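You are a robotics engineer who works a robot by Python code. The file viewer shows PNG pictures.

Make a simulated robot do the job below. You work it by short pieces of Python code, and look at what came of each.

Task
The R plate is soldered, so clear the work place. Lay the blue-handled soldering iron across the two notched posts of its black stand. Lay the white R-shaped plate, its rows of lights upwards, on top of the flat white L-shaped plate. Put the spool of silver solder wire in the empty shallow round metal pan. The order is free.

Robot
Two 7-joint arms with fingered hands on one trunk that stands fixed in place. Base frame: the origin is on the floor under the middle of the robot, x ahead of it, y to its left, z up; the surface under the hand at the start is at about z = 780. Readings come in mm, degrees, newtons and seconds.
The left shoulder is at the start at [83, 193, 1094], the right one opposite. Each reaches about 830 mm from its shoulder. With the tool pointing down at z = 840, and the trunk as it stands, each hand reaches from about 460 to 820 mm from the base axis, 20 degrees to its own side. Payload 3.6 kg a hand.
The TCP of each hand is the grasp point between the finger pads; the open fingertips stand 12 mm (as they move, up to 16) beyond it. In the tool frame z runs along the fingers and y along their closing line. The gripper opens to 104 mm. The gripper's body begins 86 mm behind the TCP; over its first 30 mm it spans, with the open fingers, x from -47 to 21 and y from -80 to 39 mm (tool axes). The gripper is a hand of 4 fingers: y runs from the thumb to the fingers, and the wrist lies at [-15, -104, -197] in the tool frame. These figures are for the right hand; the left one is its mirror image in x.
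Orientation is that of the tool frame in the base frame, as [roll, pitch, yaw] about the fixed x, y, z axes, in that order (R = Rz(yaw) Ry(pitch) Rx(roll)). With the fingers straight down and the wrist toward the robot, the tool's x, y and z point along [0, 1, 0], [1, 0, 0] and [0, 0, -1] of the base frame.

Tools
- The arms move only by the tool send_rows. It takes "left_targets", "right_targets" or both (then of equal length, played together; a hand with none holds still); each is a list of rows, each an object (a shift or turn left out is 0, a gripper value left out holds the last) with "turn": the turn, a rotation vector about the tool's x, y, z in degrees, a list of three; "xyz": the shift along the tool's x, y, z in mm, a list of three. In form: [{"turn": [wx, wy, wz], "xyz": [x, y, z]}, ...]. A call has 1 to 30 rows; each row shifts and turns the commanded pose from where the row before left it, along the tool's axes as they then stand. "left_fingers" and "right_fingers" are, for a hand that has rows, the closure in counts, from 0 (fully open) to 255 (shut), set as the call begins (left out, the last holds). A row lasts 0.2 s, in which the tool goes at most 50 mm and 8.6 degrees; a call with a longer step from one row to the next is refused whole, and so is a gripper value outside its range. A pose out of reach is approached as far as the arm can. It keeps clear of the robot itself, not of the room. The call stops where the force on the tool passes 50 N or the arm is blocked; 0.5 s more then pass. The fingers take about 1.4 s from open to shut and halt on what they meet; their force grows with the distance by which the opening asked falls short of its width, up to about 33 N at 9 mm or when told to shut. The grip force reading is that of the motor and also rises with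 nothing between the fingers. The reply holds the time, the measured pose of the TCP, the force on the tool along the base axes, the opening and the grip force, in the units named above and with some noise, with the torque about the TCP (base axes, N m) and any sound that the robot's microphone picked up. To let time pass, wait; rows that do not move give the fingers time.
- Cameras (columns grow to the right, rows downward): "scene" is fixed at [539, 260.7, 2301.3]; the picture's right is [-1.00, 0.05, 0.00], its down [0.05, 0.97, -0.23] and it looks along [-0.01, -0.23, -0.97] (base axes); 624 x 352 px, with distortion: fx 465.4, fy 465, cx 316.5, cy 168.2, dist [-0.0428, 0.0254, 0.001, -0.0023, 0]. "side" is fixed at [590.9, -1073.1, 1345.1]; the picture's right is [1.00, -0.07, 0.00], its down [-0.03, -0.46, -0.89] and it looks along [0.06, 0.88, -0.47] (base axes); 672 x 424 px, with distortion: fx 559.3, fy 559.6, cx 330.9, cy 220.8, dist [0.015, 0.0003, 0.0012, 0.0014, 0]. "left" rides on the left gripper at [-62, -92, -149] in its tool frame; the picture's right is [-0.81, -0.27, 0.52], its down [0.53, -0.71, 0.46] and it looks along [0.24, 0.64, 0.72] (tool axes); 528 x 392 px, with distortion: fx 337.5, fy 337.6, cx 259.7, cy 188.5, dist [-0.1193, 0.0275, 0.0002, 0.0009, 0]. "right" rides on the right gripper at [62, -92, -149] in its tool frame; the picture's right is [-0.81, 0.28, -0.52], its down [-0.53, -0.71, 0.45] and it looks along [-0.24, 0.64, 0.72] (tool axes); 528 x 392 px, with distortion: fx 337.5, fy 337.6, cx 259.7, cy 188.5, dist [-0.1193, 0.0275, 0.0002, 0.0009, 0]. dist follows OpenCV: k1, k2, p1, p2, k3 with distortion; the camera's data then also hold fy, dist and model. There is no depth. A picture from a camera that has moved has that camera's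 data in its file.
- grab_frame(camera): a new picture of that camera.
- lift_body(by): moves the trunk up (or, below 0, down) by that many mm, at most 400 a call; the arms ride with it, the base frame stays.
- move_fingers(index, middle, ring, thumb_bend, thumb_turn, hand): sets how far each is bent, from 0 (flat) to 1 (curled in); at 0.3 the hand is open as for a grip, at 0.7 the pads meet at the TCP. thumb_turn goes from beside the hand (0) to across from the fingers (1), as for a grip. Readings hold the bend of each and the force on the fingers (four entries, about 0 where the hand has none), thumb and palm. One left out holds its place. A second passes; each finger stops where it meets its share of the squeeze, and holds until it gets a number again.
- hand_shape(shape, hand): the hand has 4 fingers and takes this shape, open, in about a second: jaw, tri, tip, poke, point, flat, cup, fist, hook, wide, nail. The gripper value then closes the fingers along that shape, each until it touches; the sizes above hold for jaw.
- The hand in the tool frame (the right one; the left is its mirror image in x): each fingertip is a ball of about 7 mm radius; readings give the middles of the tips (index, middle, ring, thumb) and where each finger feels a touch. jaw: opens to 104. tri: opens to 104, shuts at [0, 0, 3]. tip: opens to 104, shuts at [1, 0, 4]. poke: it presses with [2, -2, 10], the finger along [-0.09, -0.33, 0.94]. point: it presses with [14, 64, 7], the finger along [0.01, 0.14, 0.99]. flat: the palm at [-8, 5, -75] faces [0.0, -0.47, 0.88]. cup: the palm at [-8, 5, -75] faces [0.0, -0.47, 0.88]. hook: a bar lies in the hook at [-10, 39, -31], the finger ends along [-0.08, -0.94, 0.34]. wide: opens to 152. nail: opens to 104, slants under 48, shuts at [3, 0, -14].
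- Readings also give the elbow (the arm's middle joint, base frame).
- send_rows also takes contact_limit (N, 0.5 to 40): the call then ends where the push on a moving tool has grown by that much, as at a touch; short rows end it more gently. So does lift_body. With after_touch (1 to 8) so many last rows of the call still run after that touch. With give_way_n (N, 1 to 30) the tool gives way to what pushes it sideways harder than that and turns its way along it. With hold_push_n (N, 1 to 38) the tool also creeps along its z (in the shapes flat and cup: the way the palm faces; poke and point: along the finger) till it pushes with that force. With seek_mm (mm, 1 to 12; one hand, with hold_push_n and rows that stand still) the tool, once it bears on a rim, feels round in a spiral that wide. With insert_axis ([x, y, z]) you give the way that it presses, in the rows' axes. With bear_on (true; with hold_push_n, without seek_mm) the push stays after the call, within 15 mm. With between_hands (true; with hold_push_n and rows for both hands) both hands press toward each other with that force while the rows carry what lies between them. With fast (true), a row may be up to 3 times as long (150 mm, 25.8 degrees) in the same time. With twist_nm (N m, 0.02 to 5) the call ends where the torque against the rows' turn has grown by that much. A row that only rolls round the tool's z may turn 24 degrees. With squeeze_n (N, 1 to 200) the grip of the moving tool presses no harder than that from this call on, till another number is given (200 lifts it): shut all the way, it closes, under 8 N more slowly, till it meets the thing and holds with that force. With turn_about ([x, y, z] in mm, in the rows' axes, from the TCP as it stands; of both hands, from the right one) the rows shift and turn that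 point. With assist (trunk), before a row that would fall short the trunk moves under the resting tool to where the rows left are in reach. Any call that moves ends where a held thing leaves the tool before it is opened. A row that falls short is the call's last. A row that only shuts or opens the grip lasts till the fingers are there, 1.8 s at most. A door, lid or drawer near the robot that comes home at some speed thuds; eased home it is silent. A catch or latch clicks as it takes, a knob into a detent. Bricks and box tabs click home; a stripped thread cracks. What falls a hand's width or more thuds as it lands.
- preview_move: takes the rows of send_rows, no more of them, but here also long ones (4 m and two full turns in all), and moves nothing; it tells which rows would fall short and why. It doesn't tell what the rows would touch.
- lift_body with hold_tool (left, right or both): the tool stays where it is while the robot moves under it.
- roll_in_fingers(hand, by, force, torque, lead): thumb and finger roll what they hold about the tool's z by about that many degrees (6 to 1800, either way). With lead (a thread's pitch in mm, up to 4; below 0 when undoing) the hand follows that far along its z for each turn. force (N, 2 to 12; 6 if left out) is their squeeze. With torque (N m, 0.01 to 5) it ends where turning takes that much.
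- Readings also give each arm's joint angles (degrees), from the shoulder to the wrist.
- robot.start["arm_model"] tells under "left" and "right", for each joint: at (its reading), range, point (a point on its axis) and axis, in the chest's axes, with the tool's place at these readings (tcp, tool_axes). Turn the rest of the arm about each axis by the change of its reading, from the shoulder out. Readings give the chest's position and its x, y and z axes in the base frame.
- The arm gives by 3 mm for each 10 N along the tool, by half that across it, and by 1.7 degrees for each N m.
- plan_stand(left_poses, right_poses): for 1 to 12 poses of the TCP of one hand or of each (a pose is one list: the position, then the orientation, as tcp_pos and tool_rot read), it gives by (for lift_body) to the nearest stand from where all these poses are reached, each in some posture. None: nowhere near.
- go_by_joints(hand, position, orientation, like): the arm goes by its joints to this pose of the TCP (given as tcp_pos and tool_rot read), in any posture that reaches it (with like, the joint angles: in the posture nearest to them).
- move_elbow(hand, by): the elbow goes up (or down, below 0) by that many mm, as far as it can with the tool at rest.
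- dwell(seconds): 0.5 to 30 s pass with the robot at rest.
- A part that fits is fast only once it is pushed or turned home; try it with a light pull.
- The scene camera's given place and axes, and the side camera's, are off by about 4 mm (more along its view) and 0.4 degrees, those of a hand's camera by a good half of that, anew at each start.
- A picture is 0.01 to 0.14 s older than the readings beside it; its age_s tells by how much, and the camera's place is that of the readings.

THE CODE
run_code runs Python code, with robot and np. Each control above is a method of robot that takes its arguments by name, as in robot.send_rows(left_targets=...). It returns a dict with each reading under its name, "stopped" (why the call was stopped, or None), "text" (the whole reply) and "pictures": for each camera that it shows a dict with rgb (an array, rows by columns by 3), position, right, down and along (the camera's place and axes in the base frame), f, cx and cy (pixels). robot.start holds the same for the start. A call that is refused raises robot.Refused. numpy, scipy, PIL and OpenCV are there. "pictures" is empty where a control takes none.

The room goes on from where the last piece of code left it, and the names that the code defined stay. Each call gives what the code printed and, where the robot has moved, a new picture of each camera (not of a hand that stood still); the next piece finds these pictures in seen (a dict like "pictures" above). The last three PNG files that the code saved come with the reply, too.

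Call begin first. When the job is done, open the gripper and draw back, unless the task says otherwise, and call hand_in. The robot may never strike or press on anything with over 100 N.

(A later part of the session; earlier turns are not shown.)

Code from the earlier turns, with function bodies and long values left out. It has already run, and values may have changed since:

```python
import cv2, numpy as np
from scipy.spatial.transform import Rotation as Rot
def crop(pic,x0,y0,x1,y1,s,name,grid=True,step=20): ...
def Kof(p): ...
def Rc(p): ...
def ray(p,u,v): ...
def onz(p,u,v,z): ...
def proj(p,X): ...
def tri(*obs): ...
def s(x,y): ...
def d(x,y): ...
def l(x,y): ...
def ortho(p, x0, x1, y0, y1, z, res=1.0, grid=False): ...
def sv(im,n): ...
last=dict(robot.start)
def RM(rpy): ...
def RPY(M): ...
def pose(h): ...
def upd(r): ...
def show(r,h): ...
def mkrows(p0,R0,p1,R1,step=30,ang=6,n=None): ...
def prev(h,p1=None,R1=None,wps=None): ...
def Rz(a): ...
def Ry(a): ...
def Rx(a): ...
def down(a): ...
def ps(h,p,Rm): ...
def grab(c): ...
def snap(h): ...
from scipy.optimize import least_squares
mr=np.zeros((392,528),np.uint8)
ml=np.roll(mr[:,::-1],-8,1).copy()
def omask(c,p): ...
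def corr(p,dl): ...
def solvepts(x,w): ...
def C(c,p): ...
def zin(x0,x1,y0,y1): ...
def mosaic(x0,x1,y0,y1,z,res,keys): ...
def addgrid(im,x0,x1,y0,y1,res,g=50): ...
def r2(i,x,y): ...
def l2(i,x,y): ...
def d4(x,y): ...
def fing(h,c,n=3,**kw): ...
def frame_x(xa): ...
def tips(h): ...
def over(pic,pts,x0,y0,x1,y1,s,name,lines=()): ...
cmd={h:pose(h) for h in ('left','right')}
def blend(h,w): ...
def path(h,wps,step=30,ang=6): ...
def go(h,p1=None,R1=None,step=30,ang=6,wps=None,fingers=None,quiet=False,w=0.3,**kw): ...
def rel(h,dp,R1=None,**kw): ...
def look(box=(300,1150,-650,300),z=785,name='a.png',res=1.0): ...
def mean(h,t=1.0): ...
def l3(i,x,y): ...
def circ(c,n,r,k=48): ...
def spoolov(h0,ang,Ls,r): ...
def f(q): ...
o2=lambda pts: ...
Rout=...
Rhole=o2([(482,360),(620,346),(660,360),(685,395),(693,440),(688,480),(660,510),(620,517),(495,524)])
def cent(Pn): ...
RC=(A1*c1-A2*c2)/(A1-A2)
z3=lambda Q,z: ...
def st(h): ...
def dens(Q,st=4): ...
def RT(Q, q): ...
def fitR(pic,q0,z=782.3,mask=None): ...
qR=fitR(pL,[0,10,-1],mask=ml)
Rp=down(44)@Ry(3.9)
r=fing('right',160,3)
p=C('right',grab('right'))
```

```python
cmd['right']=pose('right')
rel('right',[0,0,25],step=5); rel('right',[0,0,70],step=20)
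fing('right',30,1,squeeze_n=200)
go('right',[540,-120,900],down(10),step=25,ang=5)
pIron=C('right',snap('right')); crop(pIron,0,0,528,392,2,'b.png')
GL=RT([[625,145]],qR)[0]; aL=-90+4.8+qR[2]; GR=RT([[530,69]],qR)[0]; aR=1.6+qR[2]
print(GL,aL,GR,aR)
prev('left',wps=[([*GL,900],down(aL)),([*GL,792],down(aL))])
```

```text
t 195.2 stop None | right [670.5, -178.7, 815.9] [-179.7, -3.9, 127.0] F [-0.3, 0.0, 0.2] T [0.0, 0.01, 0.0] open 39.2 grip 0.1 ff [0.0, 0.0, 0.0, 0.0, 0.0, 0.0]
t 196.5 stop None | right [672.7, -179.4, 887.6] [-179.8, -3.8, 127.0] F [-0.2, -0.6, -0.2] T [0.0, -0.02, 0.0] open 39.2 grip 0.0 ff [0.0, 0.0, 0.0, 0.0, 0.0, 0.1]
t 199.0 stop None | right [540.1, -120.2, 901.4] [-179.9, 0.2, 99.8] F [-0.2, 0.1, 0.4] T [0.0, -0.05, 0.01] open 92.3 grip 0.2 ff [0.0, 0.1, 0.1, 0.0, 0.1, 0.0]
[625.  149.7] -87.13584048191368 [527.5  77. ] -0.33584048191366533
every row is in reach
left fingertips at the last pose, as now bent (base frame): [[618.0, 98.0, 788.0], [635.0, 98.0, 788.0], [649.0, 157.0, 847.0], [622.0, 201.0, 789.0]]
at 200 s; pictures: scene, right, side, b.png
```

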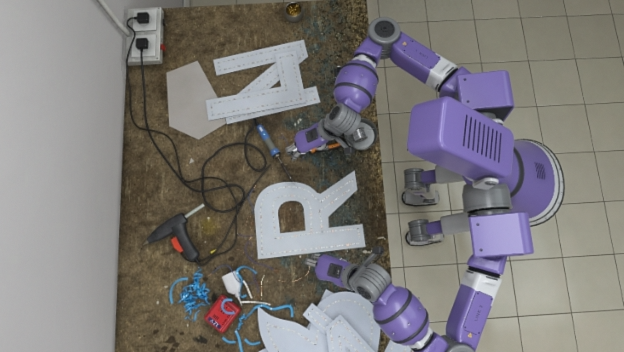

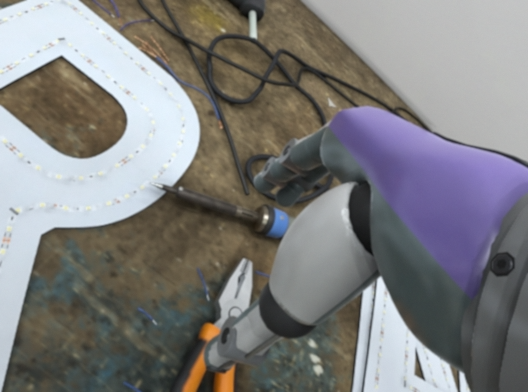

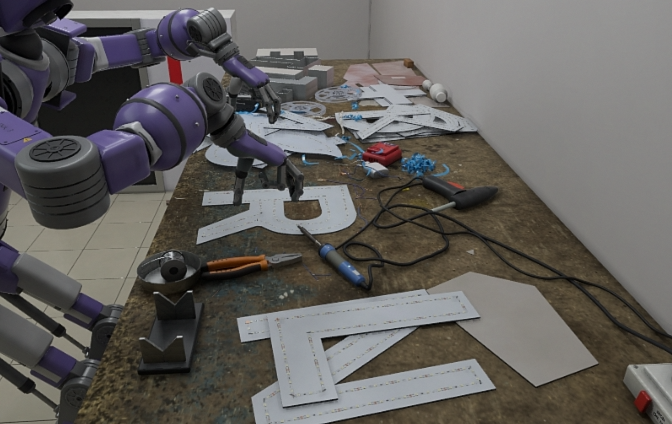

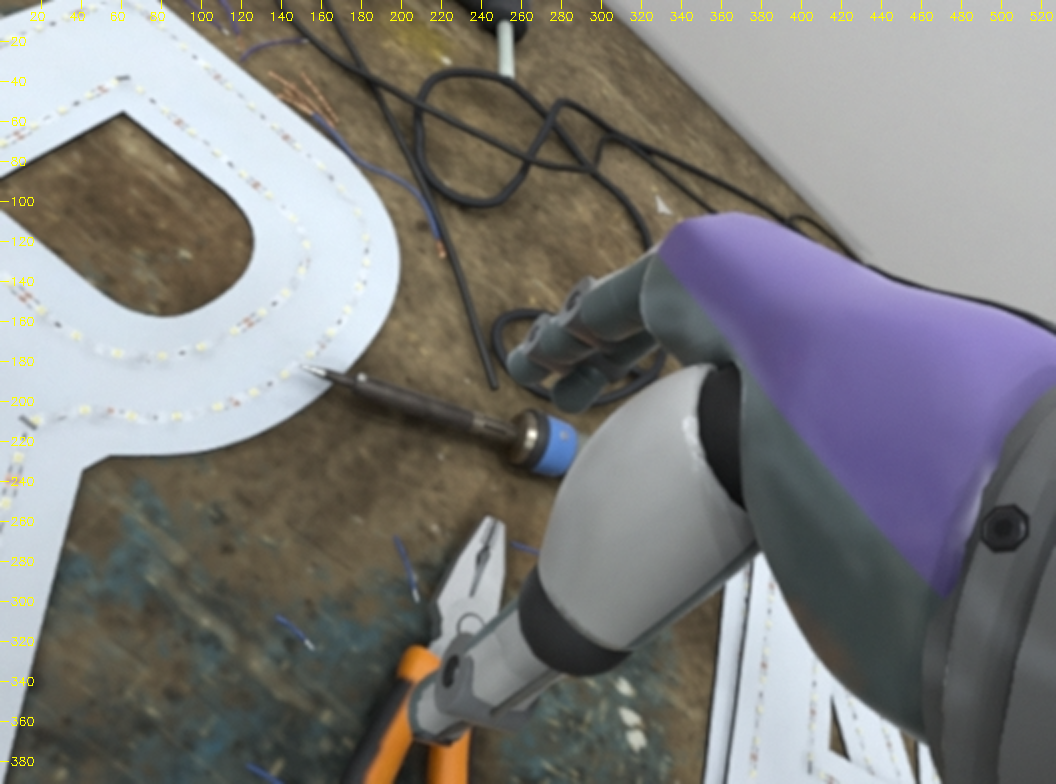

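```python
go('left',[*GL,900],down(aL),step=25,ang=5); print(last['left_elbow'],last['left_joint angles'])
go('left',[*GL,803],step=15); print(last['left_elbow'],last['left_joint angles'])
prev('right',wps=[([GR[0]-30,GR[1]-30,880],down(aR)),([*GR,830],down(aR)),([*GR,791],down(aR))])
p=C('left',grab('left')); over(p,list(tips('left')),130,60,528,392,3,'a.png',[z3(dens(RT(Rout,qR)),782.3),z3(dens(RT(Rhole,qR)),782.3)]);
def ps2(h,poses): return robot.plan_stand(**{h+'_poses':[list(map(float,p))+list(map(float,RPY(Rm))) for p,Rm in poses]})['text']
print(ps2('right',[([*GR,791],down(aR)),([700,-400,795],down(3)),([700,-400,860],down(3))]))
print(ps2('right',[([680,-400,795],down(3))]),ps2('right',[([660,-390,795],down(3))]),ps2('right',[([640,-390,795],down(3))]))
```

```text
t 202.7 stop None | left [625.2, 148.4, 900.7] [179.5, 0.0, 2.5] F [0.2, -0.2, -0.4] T [0.01, 0.0, -0.03] open 87.7 grip 0.0 ff [0.0, 0.0, 0.1, 0.0, 0.0, 0.0]
[361.1, 327.1, 1040.9] [108.7, 30.2, -57.4, 56.9, 99.5, -87.4, -63.8]
t 204.5 stop None | left [626.0, 147.5, 801.9] [179.5, -0.1, 2.7] F [0.0, 0.1, -0.3] T [0.02, 0.02, 0.02] open 87.7 grip 0.1 ff [0.0, 0.1, 0.1, 0.0, 0.1, 0.0]
[351.9, 315.7, 1000.8] [100.1, 28.3, -58.9, 52.2, 97.6, -79.6, -72.0]
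every row is in reach
right fingertips at the last pose, as now bent (base frame): [[580.0, 86.0, 786.0], [579.0, 68.0, 787.0], [520.0, 52.0, 846.0], [473.0, 77.0, 788.0]]
by: -200.0
by: -200.0 by: -200.0 by: -100.0
at 204 s; pictures: scene, left, side, a.png
```

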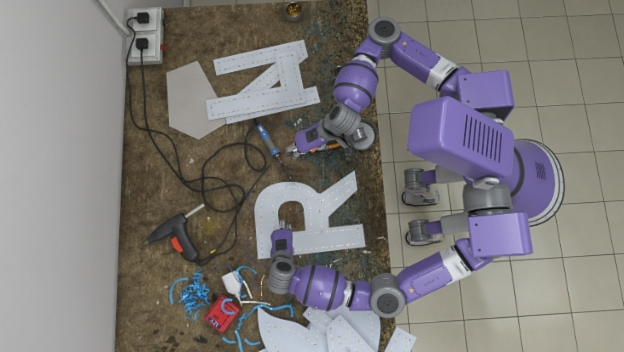

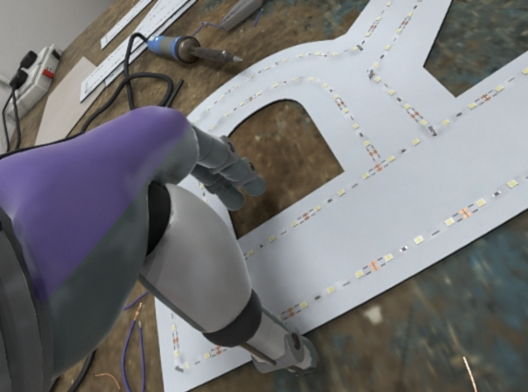

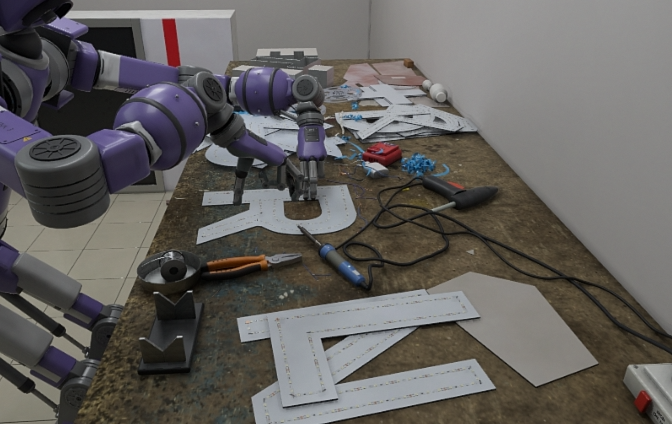

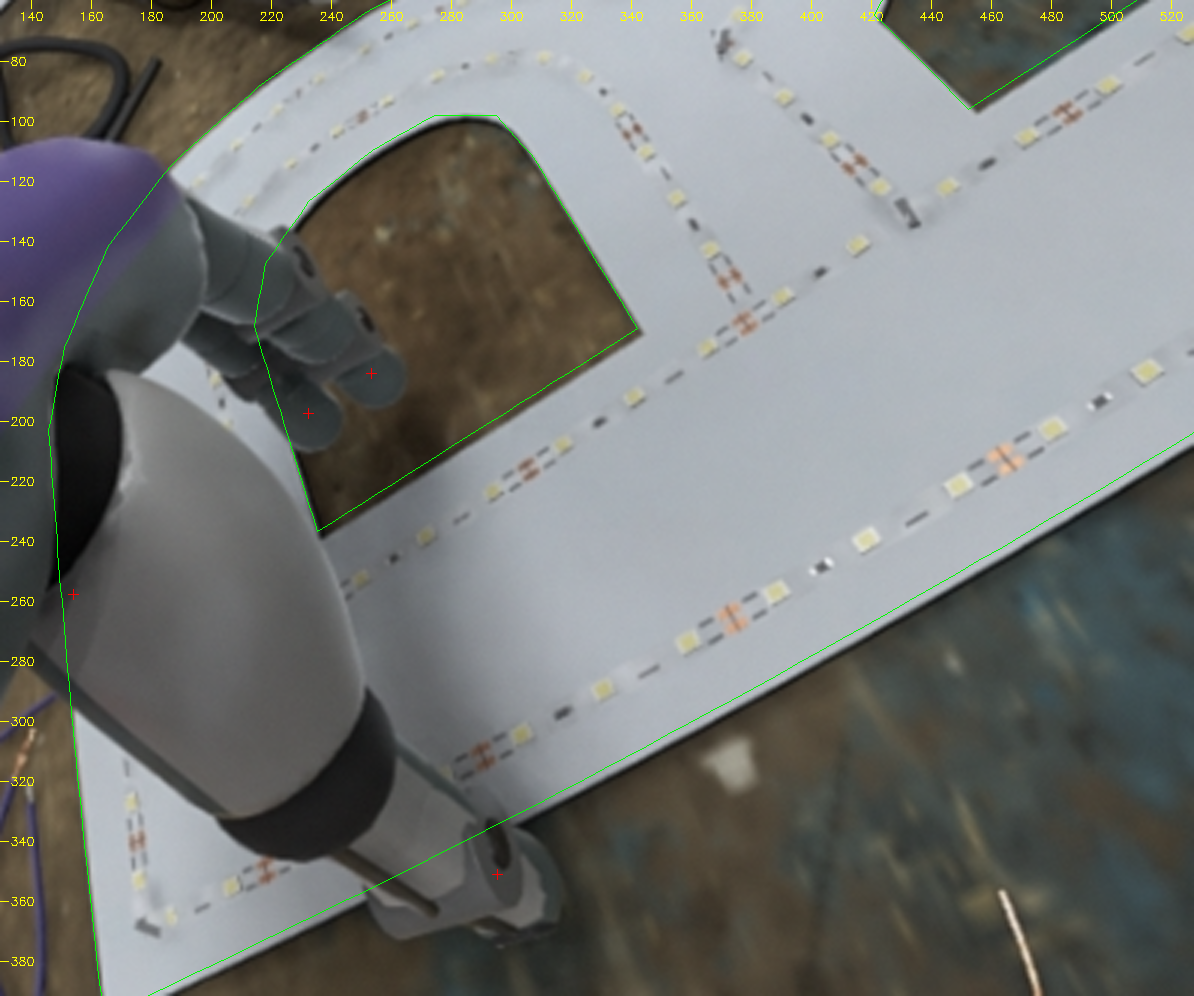

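```python
for tgt in ([645,-392],[670,-395],[700,-400]):
    prev('right',wps=[([560,-120,875],down(0)),([*tgt,875],down(4)),([*tgt,795],down(4))])
print(last['chest position'],last['trunk travel left (down, up)'])
```

```text
every row is in reach
right fingertips at the last pose, as now bent (base frame): [[698.0, -379.0, 790.0], [698.0, -397.0, 791.0], [641.0, -417.0, 850.0], [592.0, -396.0, 792.0]]
every row is in reach
right fingertips at the last pose, as now bent (base frame): [[723.0, -382.0, 790.0], [723.0, -400.0, 791.0], [666.0, -420.0, 850.0], [617.0, -399.0, 792.0]]
every row is in reach
right fingertips at the last pose, as now bent (base frame): [[753.0, -387.0, 789.0], [753.0, -405.0, 790.0], [696.0, -425.0, 850.0], [647.0, -404.0, 792.0]]
[65.3, 0.0, 1108.1] [-326.0, 210.0]
at 204 s; pictures: scene, side
```

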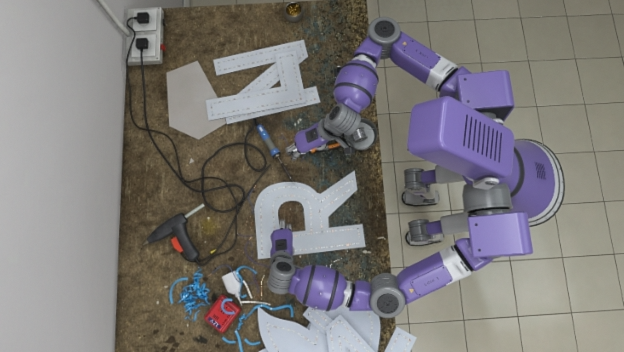

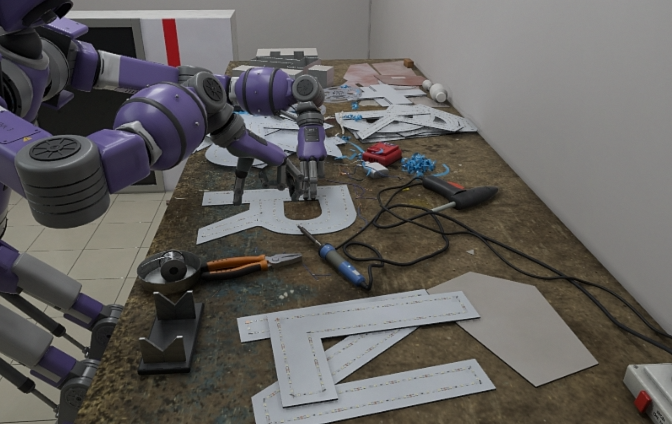

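```python
piv0=RT([[400.5,-93.5]],qR)[0]; piv1=RT([[630,-59.5]],qR)[0]; pax=np.r_[(piv1-piv0)/np.linalg.norm(piv1-piv0),0]; print(piv0,piv1,pax*100)
def Rax(a,deg): return Rot.from_rotvec(np.array(a)*deg,degrees=True).as_matrix()
RgR=Rax(pax,4)@down(aR)
go('right',[GR[0]-25,GR[1]-35,870],down(aR),step=20,ang=4); print(last['right_elbow'],last['right_joint angles'])
r=go('right',[*GR,815],RgR,step=8,contact_limit=4); print(last['right_elbow'],last['right_joint angles'])
p=C('right',grab('right')); over(p,list(tips('right')),0,60,400,392,3,'a.png',[z3(dens(RT(Rout,qR)),782.3),z3(dens(RT(Rhole,qR)),782.3)])
crop(grab('left'),130,0,528,392,3,'b.png'); print(tips('right'))
```

```text
[392.6 -81. ] [623.1 -54.8] [99.4 11.3  0. ]
t 206.7 stop None | right [503.6, 43.4, 870.4] [-179.7, 0.2, 89.6] F [0.4, 0.1, -0.5] T [-0.03, 0.0, 0.02] open 92.3 grip 0.1 ff [0.1, 0.1, 0.0, 0.0, 0.0, 0.0]
[384.2, -257.3, 1039.0] [111.8, 17.4, -83.8, 111.0, 44.0, -97.0, 88.4]
t 210.0 stop None | right [528.1, 77.6, 814.0] [-179.7, -4.2, 89.7] F [0.0, 0.1, -0.6] T [0.01, -0.04, 0.0] open 92.3 grip 0.1 ff [0.1, 0.0, 0.0, 0.0, 0.0, 0.0]
[379.7, -236.8, 1009.6] [106.5, 13.5, -87.1, 101.1, 37.6, -86.6, 89.0]
[[581.6  87.2 809.3]
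 [580.6  68.6 808.6]
 [521.7  49.3 866.5]
 [473.6  76.8 811.1]]
at 210 s; pictures: scene, right, side, a.png, b.png
```

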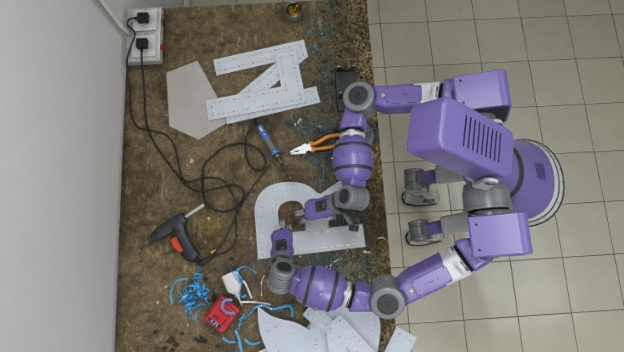

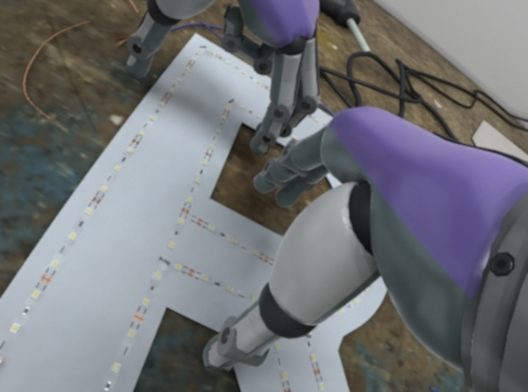

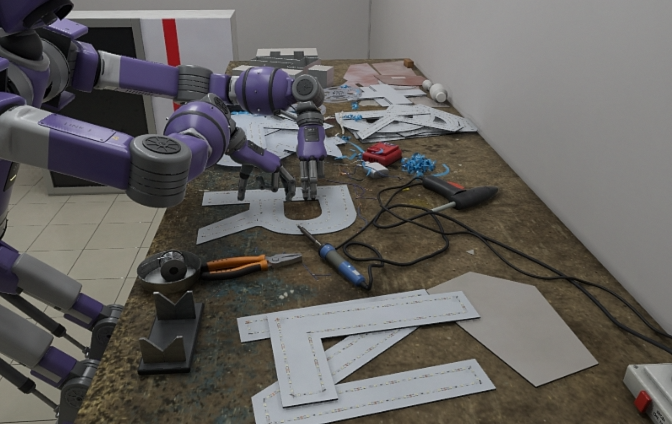

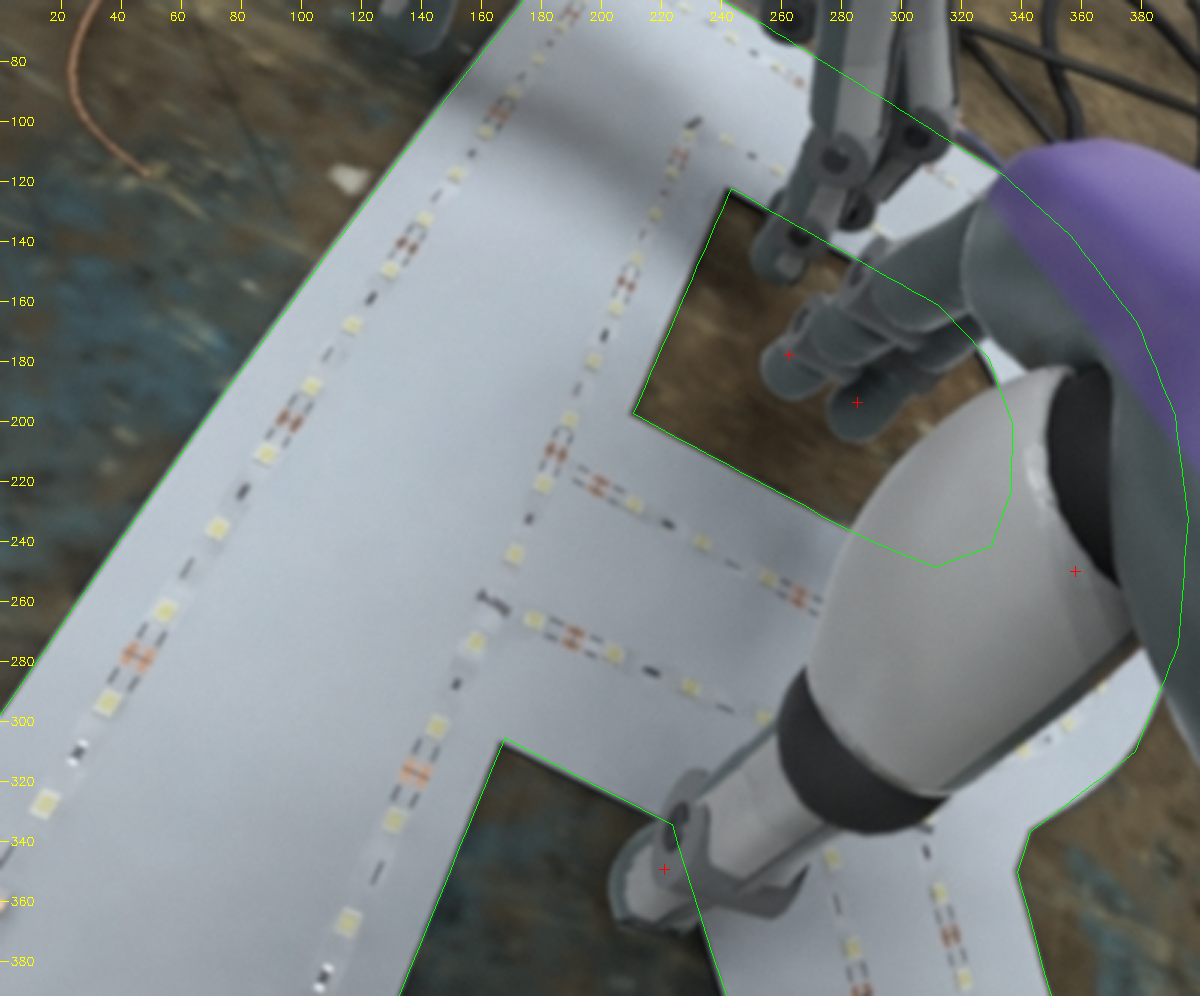

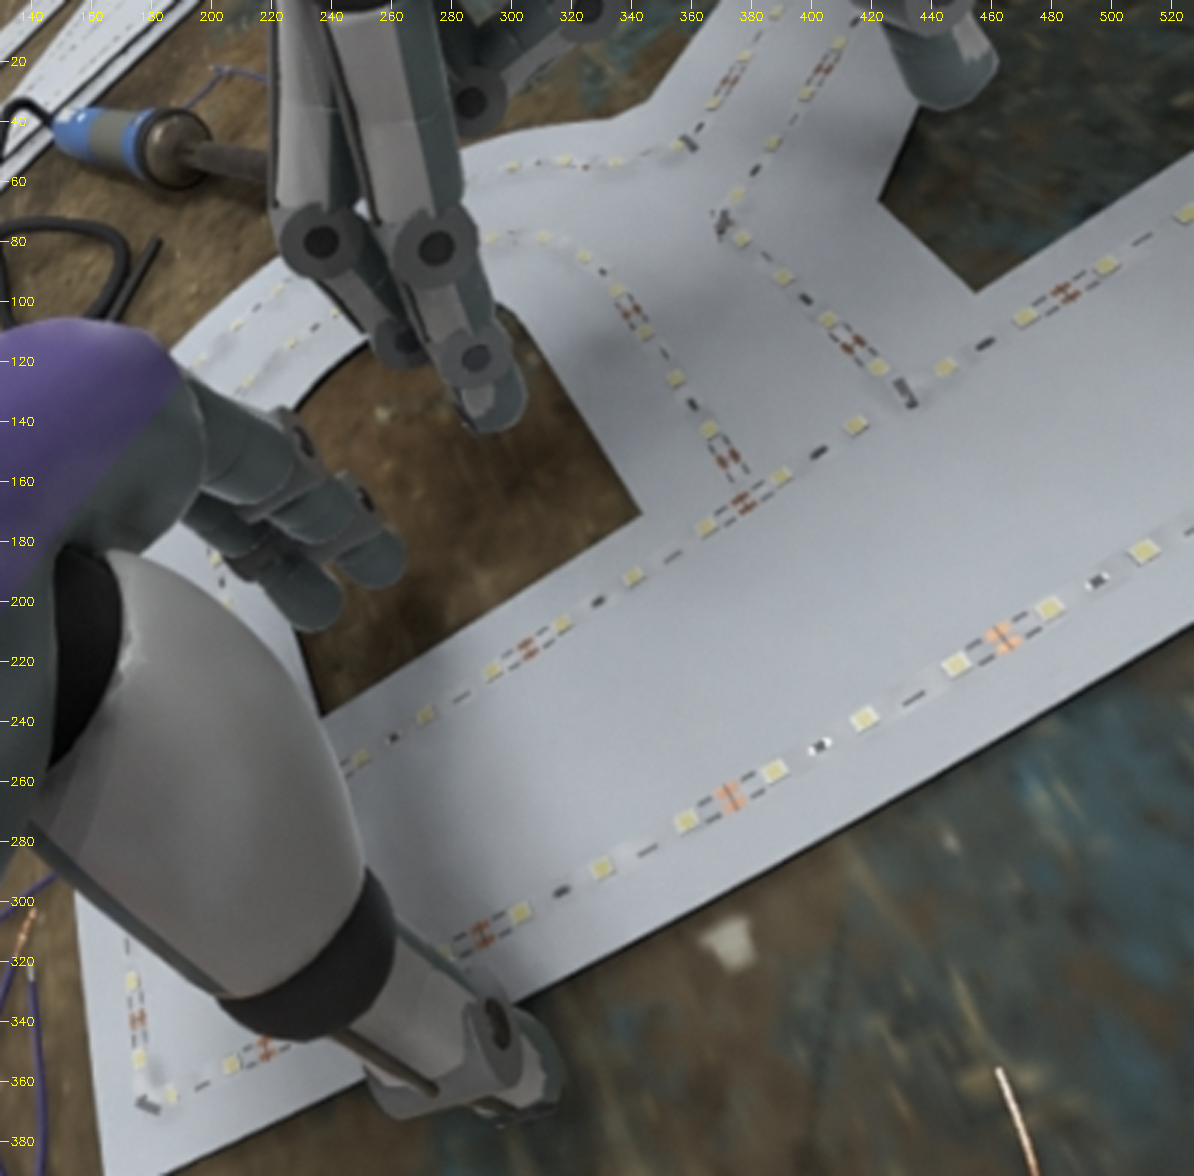

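```python
RgR=Ry(-0.8)@Rax(pax,4)@down(aR)
go('right',[GR[0]-0.5,GR[1]+0.5,798],RgR,step=5,contact_limit=3)
r=go('right',[GR[0]-0.5,GR[1]+0.5,786],step=1,contact_limit=2); print(r.get('right_touch'))
rel('right',[0,0,2],step=2); mean('right',0.5); print(tips('right'))
RgL=Rx(-1.0)@down(aL)
go('left',[GL[0],GL[1]+0.7,796],RgL,step=4)
r=go('left',[GL[0],GL[1]+0.7,785],step=1,contact_limit=3); print(r.get('left_touch'))
r=upd(robot.send_rows(left_targets=[{}]*5,hold_push_n=6)); show(r,'left'); st('left')
r=upd(robot.send_rows(left_targets=[{}]*14,left_fingers=255,squeeze_n=20,hold_push_n=6)); show(r,'left'); st('left')
crop(grab('left'),130,0,528,392,3,'b.png');
```

```text
t 211.2 stop None | right [526.8, 77.5, 797.7] [179.9, -4.2, 89.9] F [-0.3, -0.1, -0.2] T [0.0, -0.01, 0.0] open 92.3 grip 0.0 ff [0.1, 0.0, 0.0, 0.1, 0.0, 0.0]
t 213.1 stop stopped in row 7 (right hand): the force on the tool changed by as much as was asked; the commanded pose now lies on the row's line, as far along as the tool got | right [525.7, 78.2, 793.8] [179.8, -4.1, 89.9] F [0.2, 0.0, -0.6] T [0.01, -0.02, -0.04] open 92.3 grip 0.0 ff [0.1, 0.3, 0.0, 0.0, 0.1, 0.0]
[None, [-12.3, 55.4, 11.6], None, None]
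t 213.6 stop None | right [524.6, 77.2, 794.3] [179.8, -4.3, 89.7] F [0.6, -0.3, 0.1] T [0.0, 0.0, -0.03] open 92.3 grip 0.0 ff [0.0, 0.0, 0.0, 0.1, 0.0, 0.1]
mean [0.33, 0.05, 0.18] [0.0, 0.04, -0.01] [0.0, 0.0, 0.1, 0.0, 0.0, 0.0] 92.3
[[578.3  86.8 790.2]
 [577.5  68.  789. ]
 [517.9  48.8 846.8]
 [470.2  76.4 791. ]]
t 214.8 stop None | left [626.3, 149.0, 796.1] [178.9, -0.1, 2.8] F [0.0, 0.5, 0.2] T [0.0, 0.01, 0.01] open 87.7 grip 0.0 ff [0.0, 0.1, 0.0, 0.1, 0.0, 0.0]
t 217.3 stop stopped in row 10 (left hand): the force on the tool changed by as much as was asked; the commanded pose now lies on the row's line, as far along as the tool got | left [625.2, 150.3, 790.7] [179.0, -0.1, 2.8] F [-0.7, -0.3, 0.2] T [-0.01, -0.01, 0.02] open 87.4 grip 0.1 ff [0.0, 0.2, 0.0, 0.0, 0.5, 0.0]
[None, None, None, [-0.4, -52.0, 10.0]]
t 218.9 stop None | left [625.4, 152.0, 790.9] [179.4, -0.3, 2.9] F [-0.1, 1.2, 7.9] T [0.4, 0.06, -0.02] open 84.5 grip 4.7 ff [0.0, 0.0, 0.1, 0.0, 7.6, 0.0]
  tips [[-8.8, 44.2, 4.8], [8.6, 43.7, 4.2], [25.0, -6.4, -60.9], [-0.7, -44.8, 3.7]] touch [None, None, None, [-3.7, -51.4, 12.3]] bend [0.41, 0.42, 0.99, 0.36, 0.99]
t 222.0 stop None | left [625.7, 151.6, 790.9] [179.1, -0.3, 2.9] F [-1.1, 2.6, 6.5] T [0.08, 0.01, 0.0] open 66.8 grip 4.6 ff [1.9, 1.4, 0.1, 0.0, 6.3, 0.1]
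  tips [[-9.0, 37.0, 4.2], [8.1, 37.3, 4.6], [25.3, -7.5, -58.9], [-0.4, -44.1, 3.0]] touch [[-9.0, 34.0, 9.7], [8.5, 33.8, 9.5], None, [-0.4, -42.1, 7.6]] bend [0.47, 0.47, 0.97, 0.42, 0.99]
at 222 s; pictures: scene, right, left, side, b.png
```

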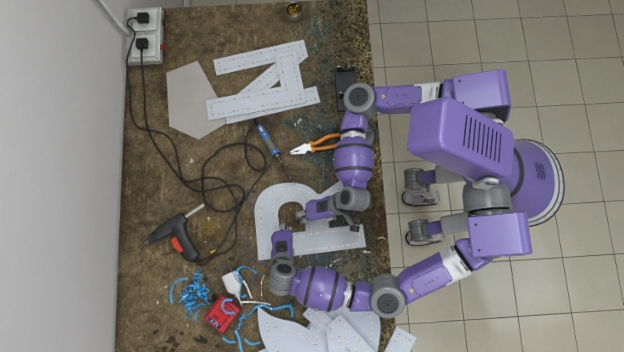

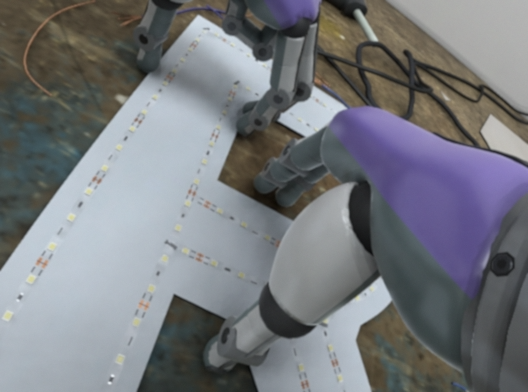

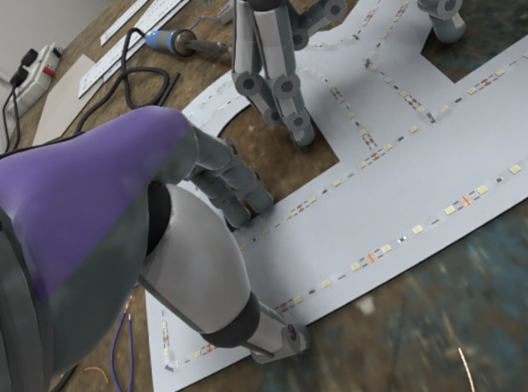

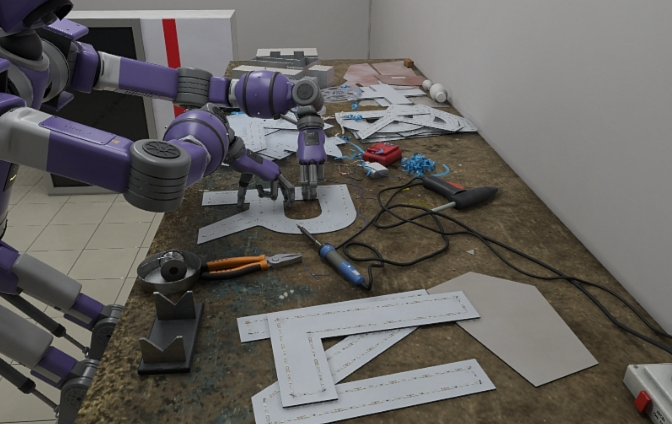

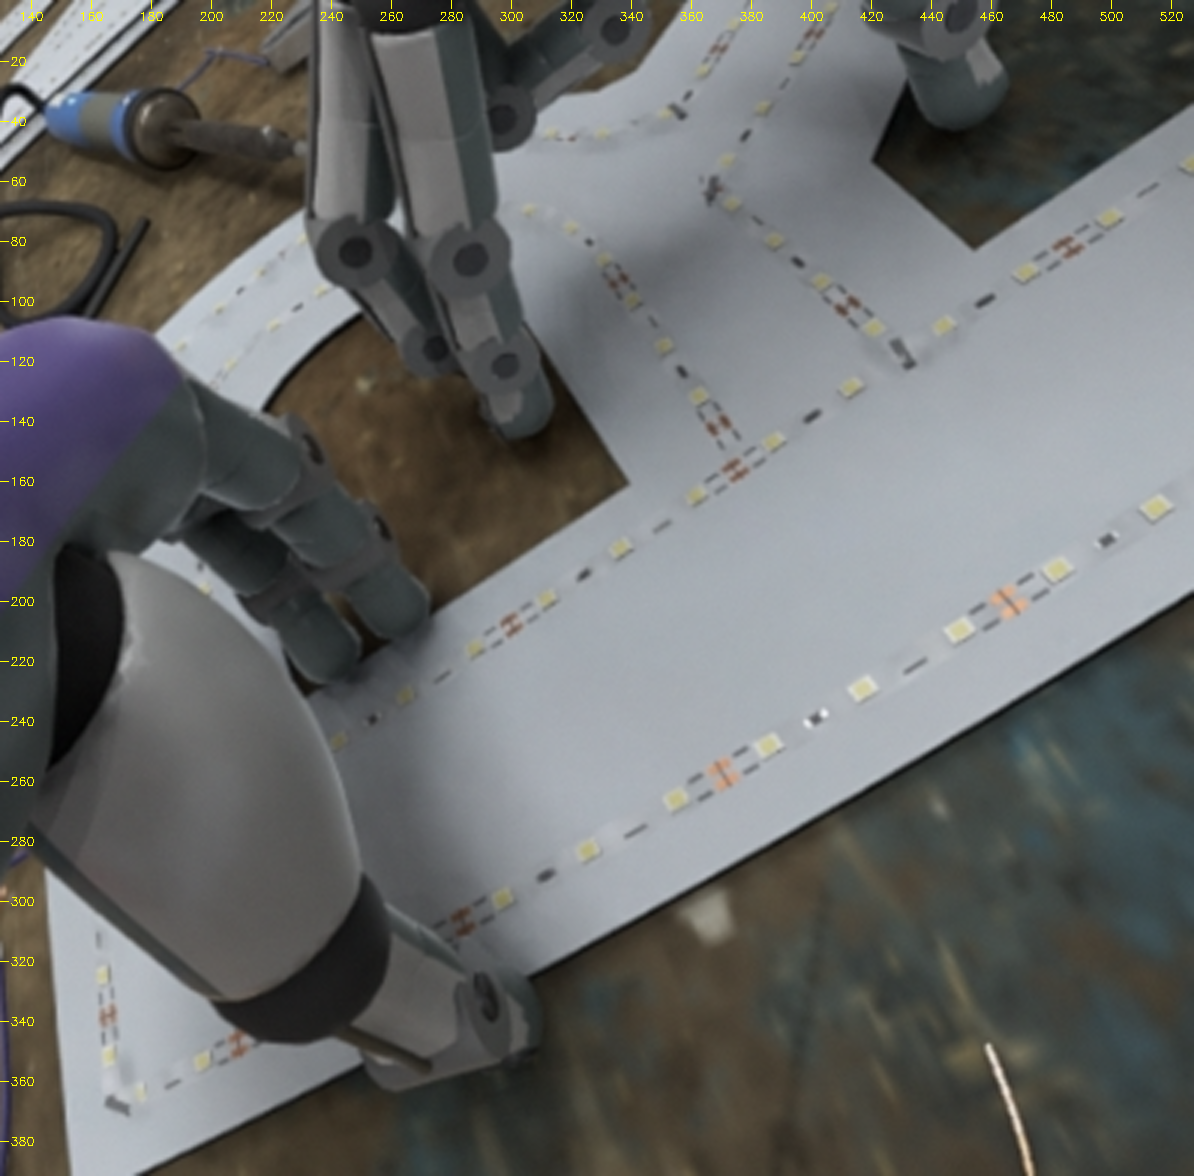

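```python
pr=C('right',grab('right')); qR=fitR(pr,qR,mask=mr)
GR=RT([[530,69]],qR)[0]; aR=1.6+qR[2]; print(GR,aR)
piv0=RT([[400.5,-93.5]],qR)[0]; piv1=RT([[630,-59.5]],qR)[0]; pax=np.r_[(piv1-piv0)/np.linalg.norm(piv1-piv0),0]
RgR=Ry(-0.8)@Rax(pax,4)@down(aR)
cmd['right']=pose('right')
go('right',[GR[0],GR[1]+0.5,795],RgR,step=2,ang=1)
cmd['left']=pose('left'); pl,Rl=cmd['left']; o=np.r_[piv0,779.3]
wps=[]
for a in (1,2,3,4.3):
    Q=Rax(pax,a); wps.append((o+Q@(pl-o)+[0,0,min(a,1)*1.5],Rax(pax,a*0.9)@Rl))
r=go('left',wps=wps,step=1.3,ang=1); st('left'); mean('left',0.5); st('left')
show(last,'right')
pr=C('right',grab('right')); pl_=C('left',grab('left'))
crop(pr,0,0,400,392,3,'a.png'); crop(pl_,130,0,528,392,3,'b.png');
```

```text
fit [-4.4 10.1 -1.3] 102 0.27547435869564857
[525.7  79.9] 0.33261923009255834
t 222.8 stop None | right [527.0, 80.9, 794.9] [179.8, -3.6, 90.4] F [0.0, -0.7, 0.0] T [-0.03, -0.03, -0.01] open 92.3 grip 0.1 ff [0.0, 0.0, 0.0, 0.0, 0.0, 0.0]
t 226.1 stop None | left [625.4, 148.9, 804.6] [-177.4, 0.1, 3.0] F [-0.2, -0.4, -0.1] T [-0.11, -0.03, 0.02] open 51.6 grip 19.8 ff [6.9, 8.8, 0.1, 0.0, 15.8, 0.1]
  tips [[-9.8, 31.4, 3.6], [7.8, 35.3, 4.6], [24.9, -4.4, -65.4], [2.3, -36.0, 4.0]] touch [[-13.1, 34.1, 12.1], [5.7, 34.1, 12.4], None, [8.0, -38.8, 10.3]] bend [0.5, 0.48, 1.0, 0.49, 1.0]
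mean [-0.28, -0.68, -1.04] [-0.1, -0.03, 0.06] [6.9, 8.9, 0.0, 0.0, 15.7, 0.0] 52.0
  tips [[-9.8, 31.4, 3.6], [7.8, 35.3, 4.6], [24.9, -4.4, -65.4], [2.3, -36.0, 4.0]] touch [[-12.4, 33.8, 12.2], [4.1, 34.5, 12.1], None, [8.1, -38.8, 11.4]] bend [0.5, 0.48, 1.0, 0.49, 1.0]
t 226.6 stop None | right [527.3, 80.9, 794.5] [179.7, -3.7, 90.3] F [0.3, 0.4, -0.1] T [0.0, 0.02, -0.03] open 92.3 grip 0.1 ff [0.0, 0.0, 0.0, 0.0, 0.0, 0.1]
at 227 s; pictures: scene, right, left, side, a.png, b.png
```

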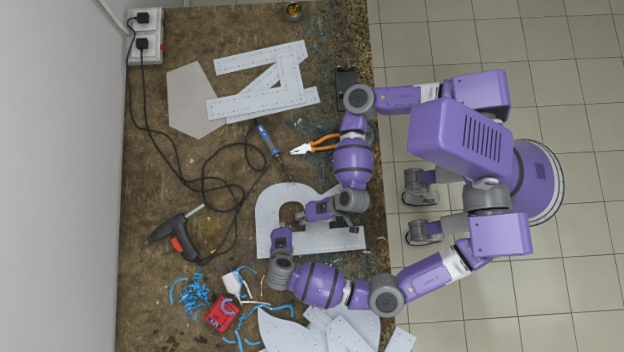

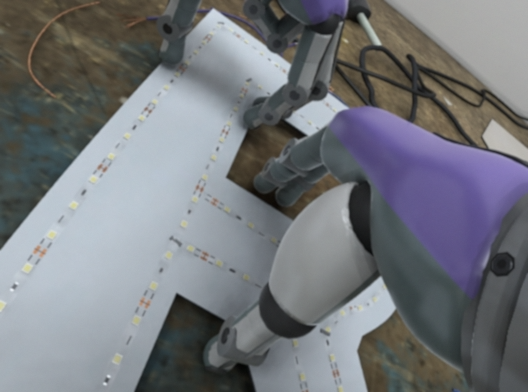

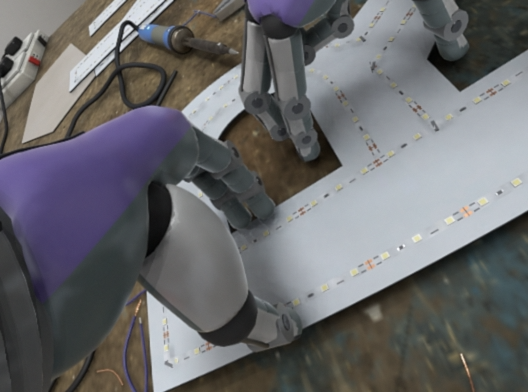

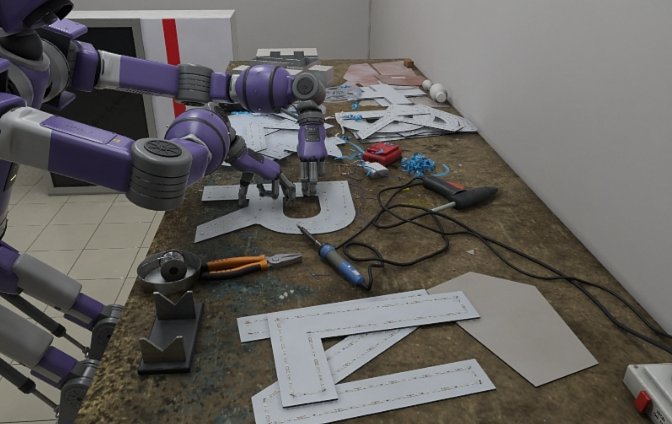

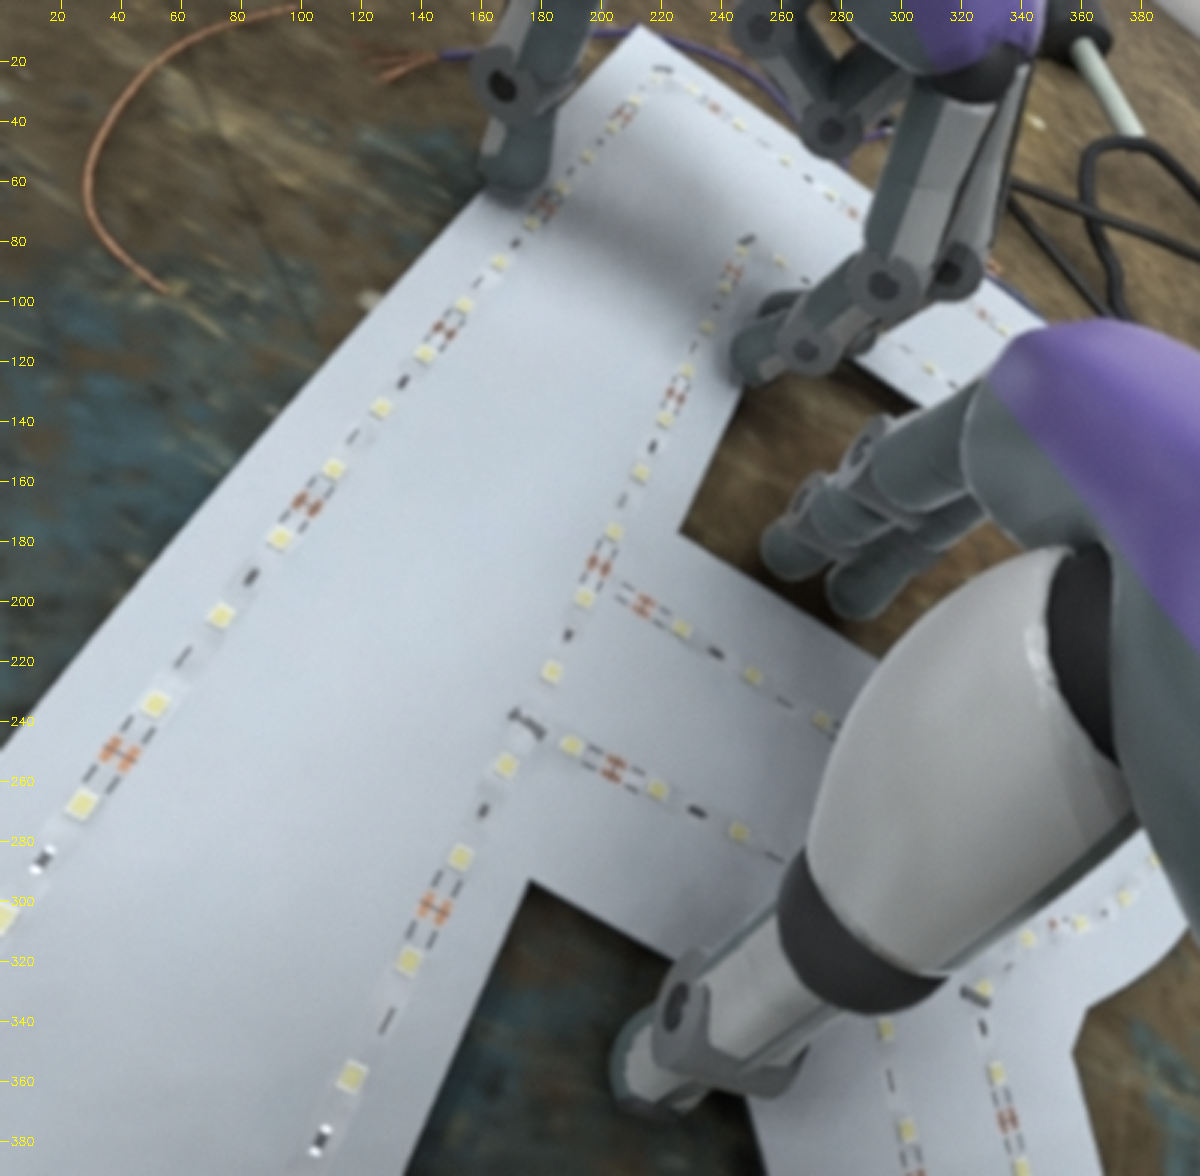

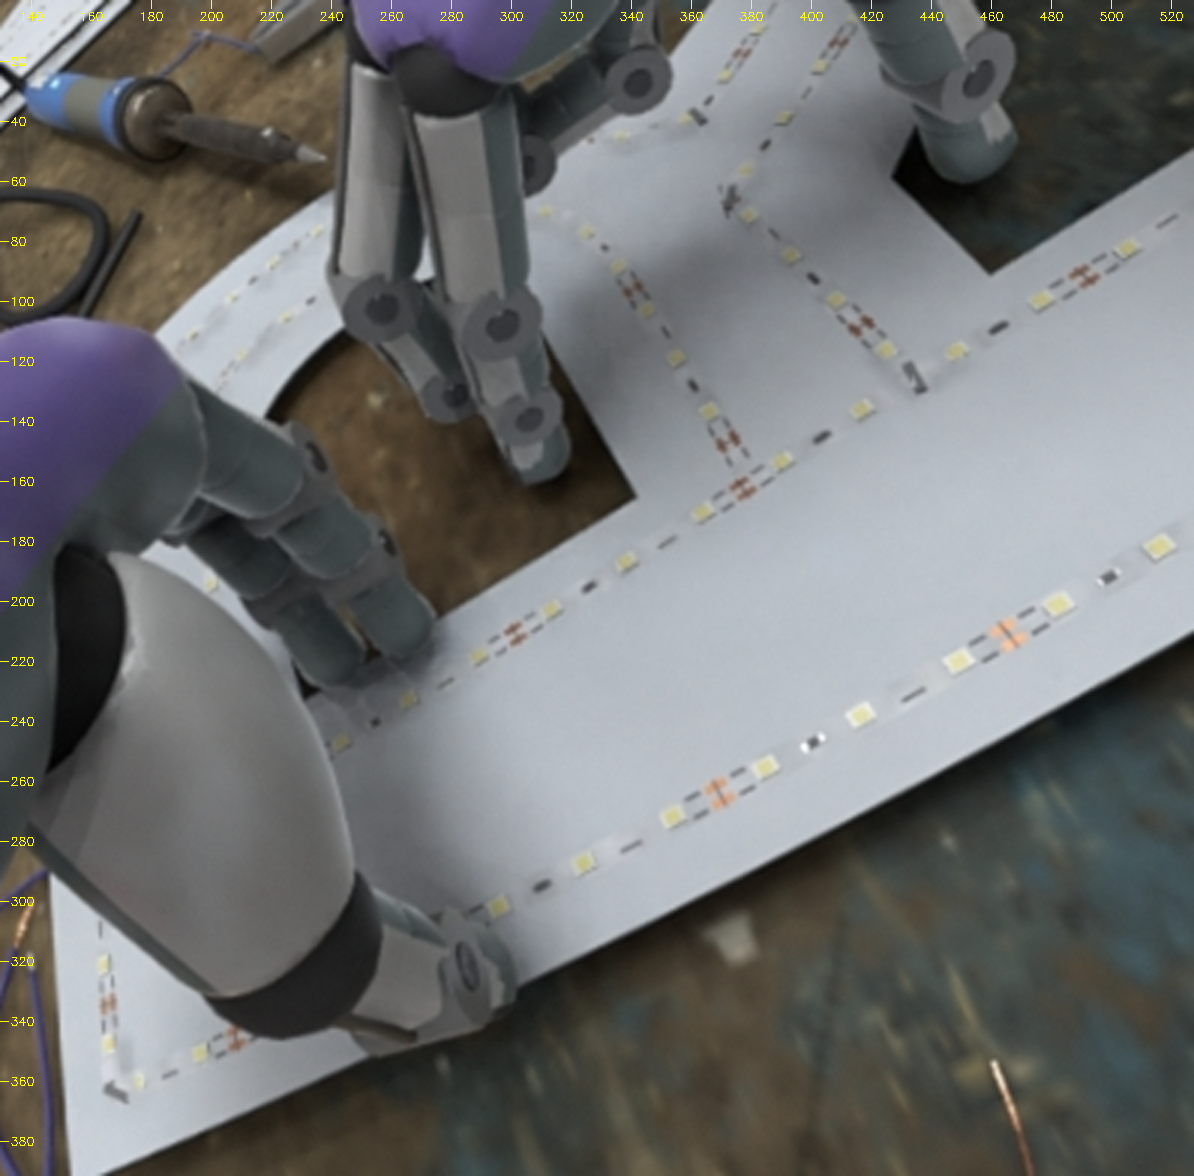

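```python
r3=lambda x,y:(pr,x/3-.5,y/3-.5); l3b=lambda x,y:(pl_,130+x/3-.5,y/3-.5)
print('hole corner',tri(r3(679,531),l3b(637,498)),'notch corner',tri(r3(529,879),l3b(990,274)))
print('marks',tri(r3(600,566),l3b(741,487)),tri(r3(527,725),l3b(914,378)),tri(r3(975,995),l3b(697,115)))
print(tips('right'),tips('left'))
```

```text
hole corner (array([567.4, 112.8, 788.3]), array([0.4, 0.4])) notch corner (array([489.1, 109.4, 788. ]), array([0., 0.]))
marks (array([549.4, 123.4, 788.9]), array([0., 0.])) (array([512.6, 121.3, 788.7]), array([0.1, 0.1])) (array([508.1,  20.8, 784.9]), array([0.2, 0.2]))
[[580.8  91.  790.3]
 [580.2  72.2 789.3]
 [520.7  53.  847.2]
 [472.8  79.5 791. ]] [[617.1 117.4 799.6]
 [634.9 114.5 798.4]
 [650.2 151.8 870.1]
 [625.7 185.3 802.2]]
at 227 s; pictures: none, as the robot has not moved
```

```python
from scipy.ndimage import map_coordinates as mc
def edgepts():
    pts=[];nr=[]
    for Q,sg in ((Rout,1),(Rhole,-1)):
        for a,b in zip(Q,np.roll(Q,-1,0)):
            Ln=np.linalg.norm(b-a)
            if Ln<35: continue
            t=(b-a)/Ln
            for u in np.arange(6,Ln-5,4): pts.append(a+t*u); nr.append(sg*np.array([-t[1],t[0]]))
    pts=np.array(pts);nr=np.array(nr)
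    if cv2.pointPolygonTest(Rout.astype(np.float32),tuple(map(float,pts[0]+3*nr[0])),False)>0: nr=-nr
    return pts,nr
EP,EN=edgepts()
def RT6(Q,q): # q: dx,dy,yaw,ztop,rx,ry
    Q=np.array(Q,float); return np.c_[Q-RC,np.zeros(len(Q))]@(Rx(q[4])@Ry(q[5])@Rz(q[2])).T+[RC[0]+q[0],RC[1]+q[1],q[3]]
def fit6(pics,q0,rngs=(8,4,3)):
    q=np.array(q0,float)
    for rng in rngs:
        obs=[]
        for pic,mask in pics:
            g=cv2.GaussianBlur(pic['rgb'].astype(np.float32).min(2),(0,0),0.7)
            Pw=RT6(EP,q);Nw=RT6(EP+EN,q)-Pw; ds=np.arange(-rng,rng+.1,0.2); o=[]
            for i in range(len(EP)):
                if ((Pw[i]-pic['position'])@Rc(pic))[2]<50: continue
                uv=proj(pic,Pw[i]+ds[:,None]*Nw[i])
                if uv.min()<2 or uv[:,0].max()>g.shape[1]-3 or uv[:,1].max()>g.shape[0]-3: continue
                if mask is not None and mask[uv[:,1].astype(int),uv[:,0].astype(int)].any(): continue
                v=mc(g,[uv[:,1],uv[:,0]],order=3,prefilter=False); dv=v[:-4]-v[4:]; j=dv.argmax()
                if v[:j+1].max()-v[j:].min()<45: continue
                a=proj(pic,[Pw[i],Pw[i]+np.cross([0,0,1],Nw[i])]); t=a[1]-a[0]; t/=np.linalg.norm(t)
                o.append((i,*uv[j+2],-t[1],t[0]))
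            if o: obs.append((pic,np.array(o)))
        fn=lambda q:np.concatenate([((proj(pic,RT6(EP[o[:,0].astype(int)],q))-o[:,1:3])*o[:,3:]).sum(1) for pic,o in obs])
        q=least_squares(fn,q,loss='cauchy',f_scale=0.6).x
    print('fit6',q,[len(o) for _,o in obs],np.median(np.abs(fn(q)))); return q
q0=[qR[0],qR[1],qR[2],788,2.5,0]
q6=fit6([(pr,mr),(pl_,ml)],q0); qa=fit6([(pr,mr)],q0); qb=fit6([(pl_,ml)],q0)
for q in (q6,qa,qb): print(RT6([[569,70],[491.5,69],[625,145],[400.5,-93.5],[630,-59.5],[376,160]],q))
```

```text
fit6 [ -2.9  10.8  -3.1 787.    2.6  -0.1] [123, 108] 0.26646824048704176
fit6 [ -4.6  10.2  -3.2 788.6   2.5  -0. ] [122] 0.10813926077345426
fit6 [ -2.9  11.2  -3.2 787.4   2.7   0.1] [108] 0.07710759587116507
[[566.3  80.7 787.1]
 [488.9  83.9 787.1]
 [626.3 152.5 790.5]
 [389.2 -73.2 779.8]
 [620.2 -51.8 781.2]
 [378.5 181.  791.3]]
[[564.6  80.1 788.8]
 [487.2  83.5 788.9]
 [624.7 151.8 792. ]
 [387.2 -73.5 782. ]
 [618.2 -52.5 783. ]
 [377.  180.8 793.2]]
[[566.3  81.1 787.6]
 [488.9  84.4 787.9]
 [626.4 152.8 790.8]
 [389.  -72.6 780.7]
 [620.  -51.5 781.2]
 [378.7 181.6 792.7]]
at 227 s; pictures: none, as the robot has not moved
```

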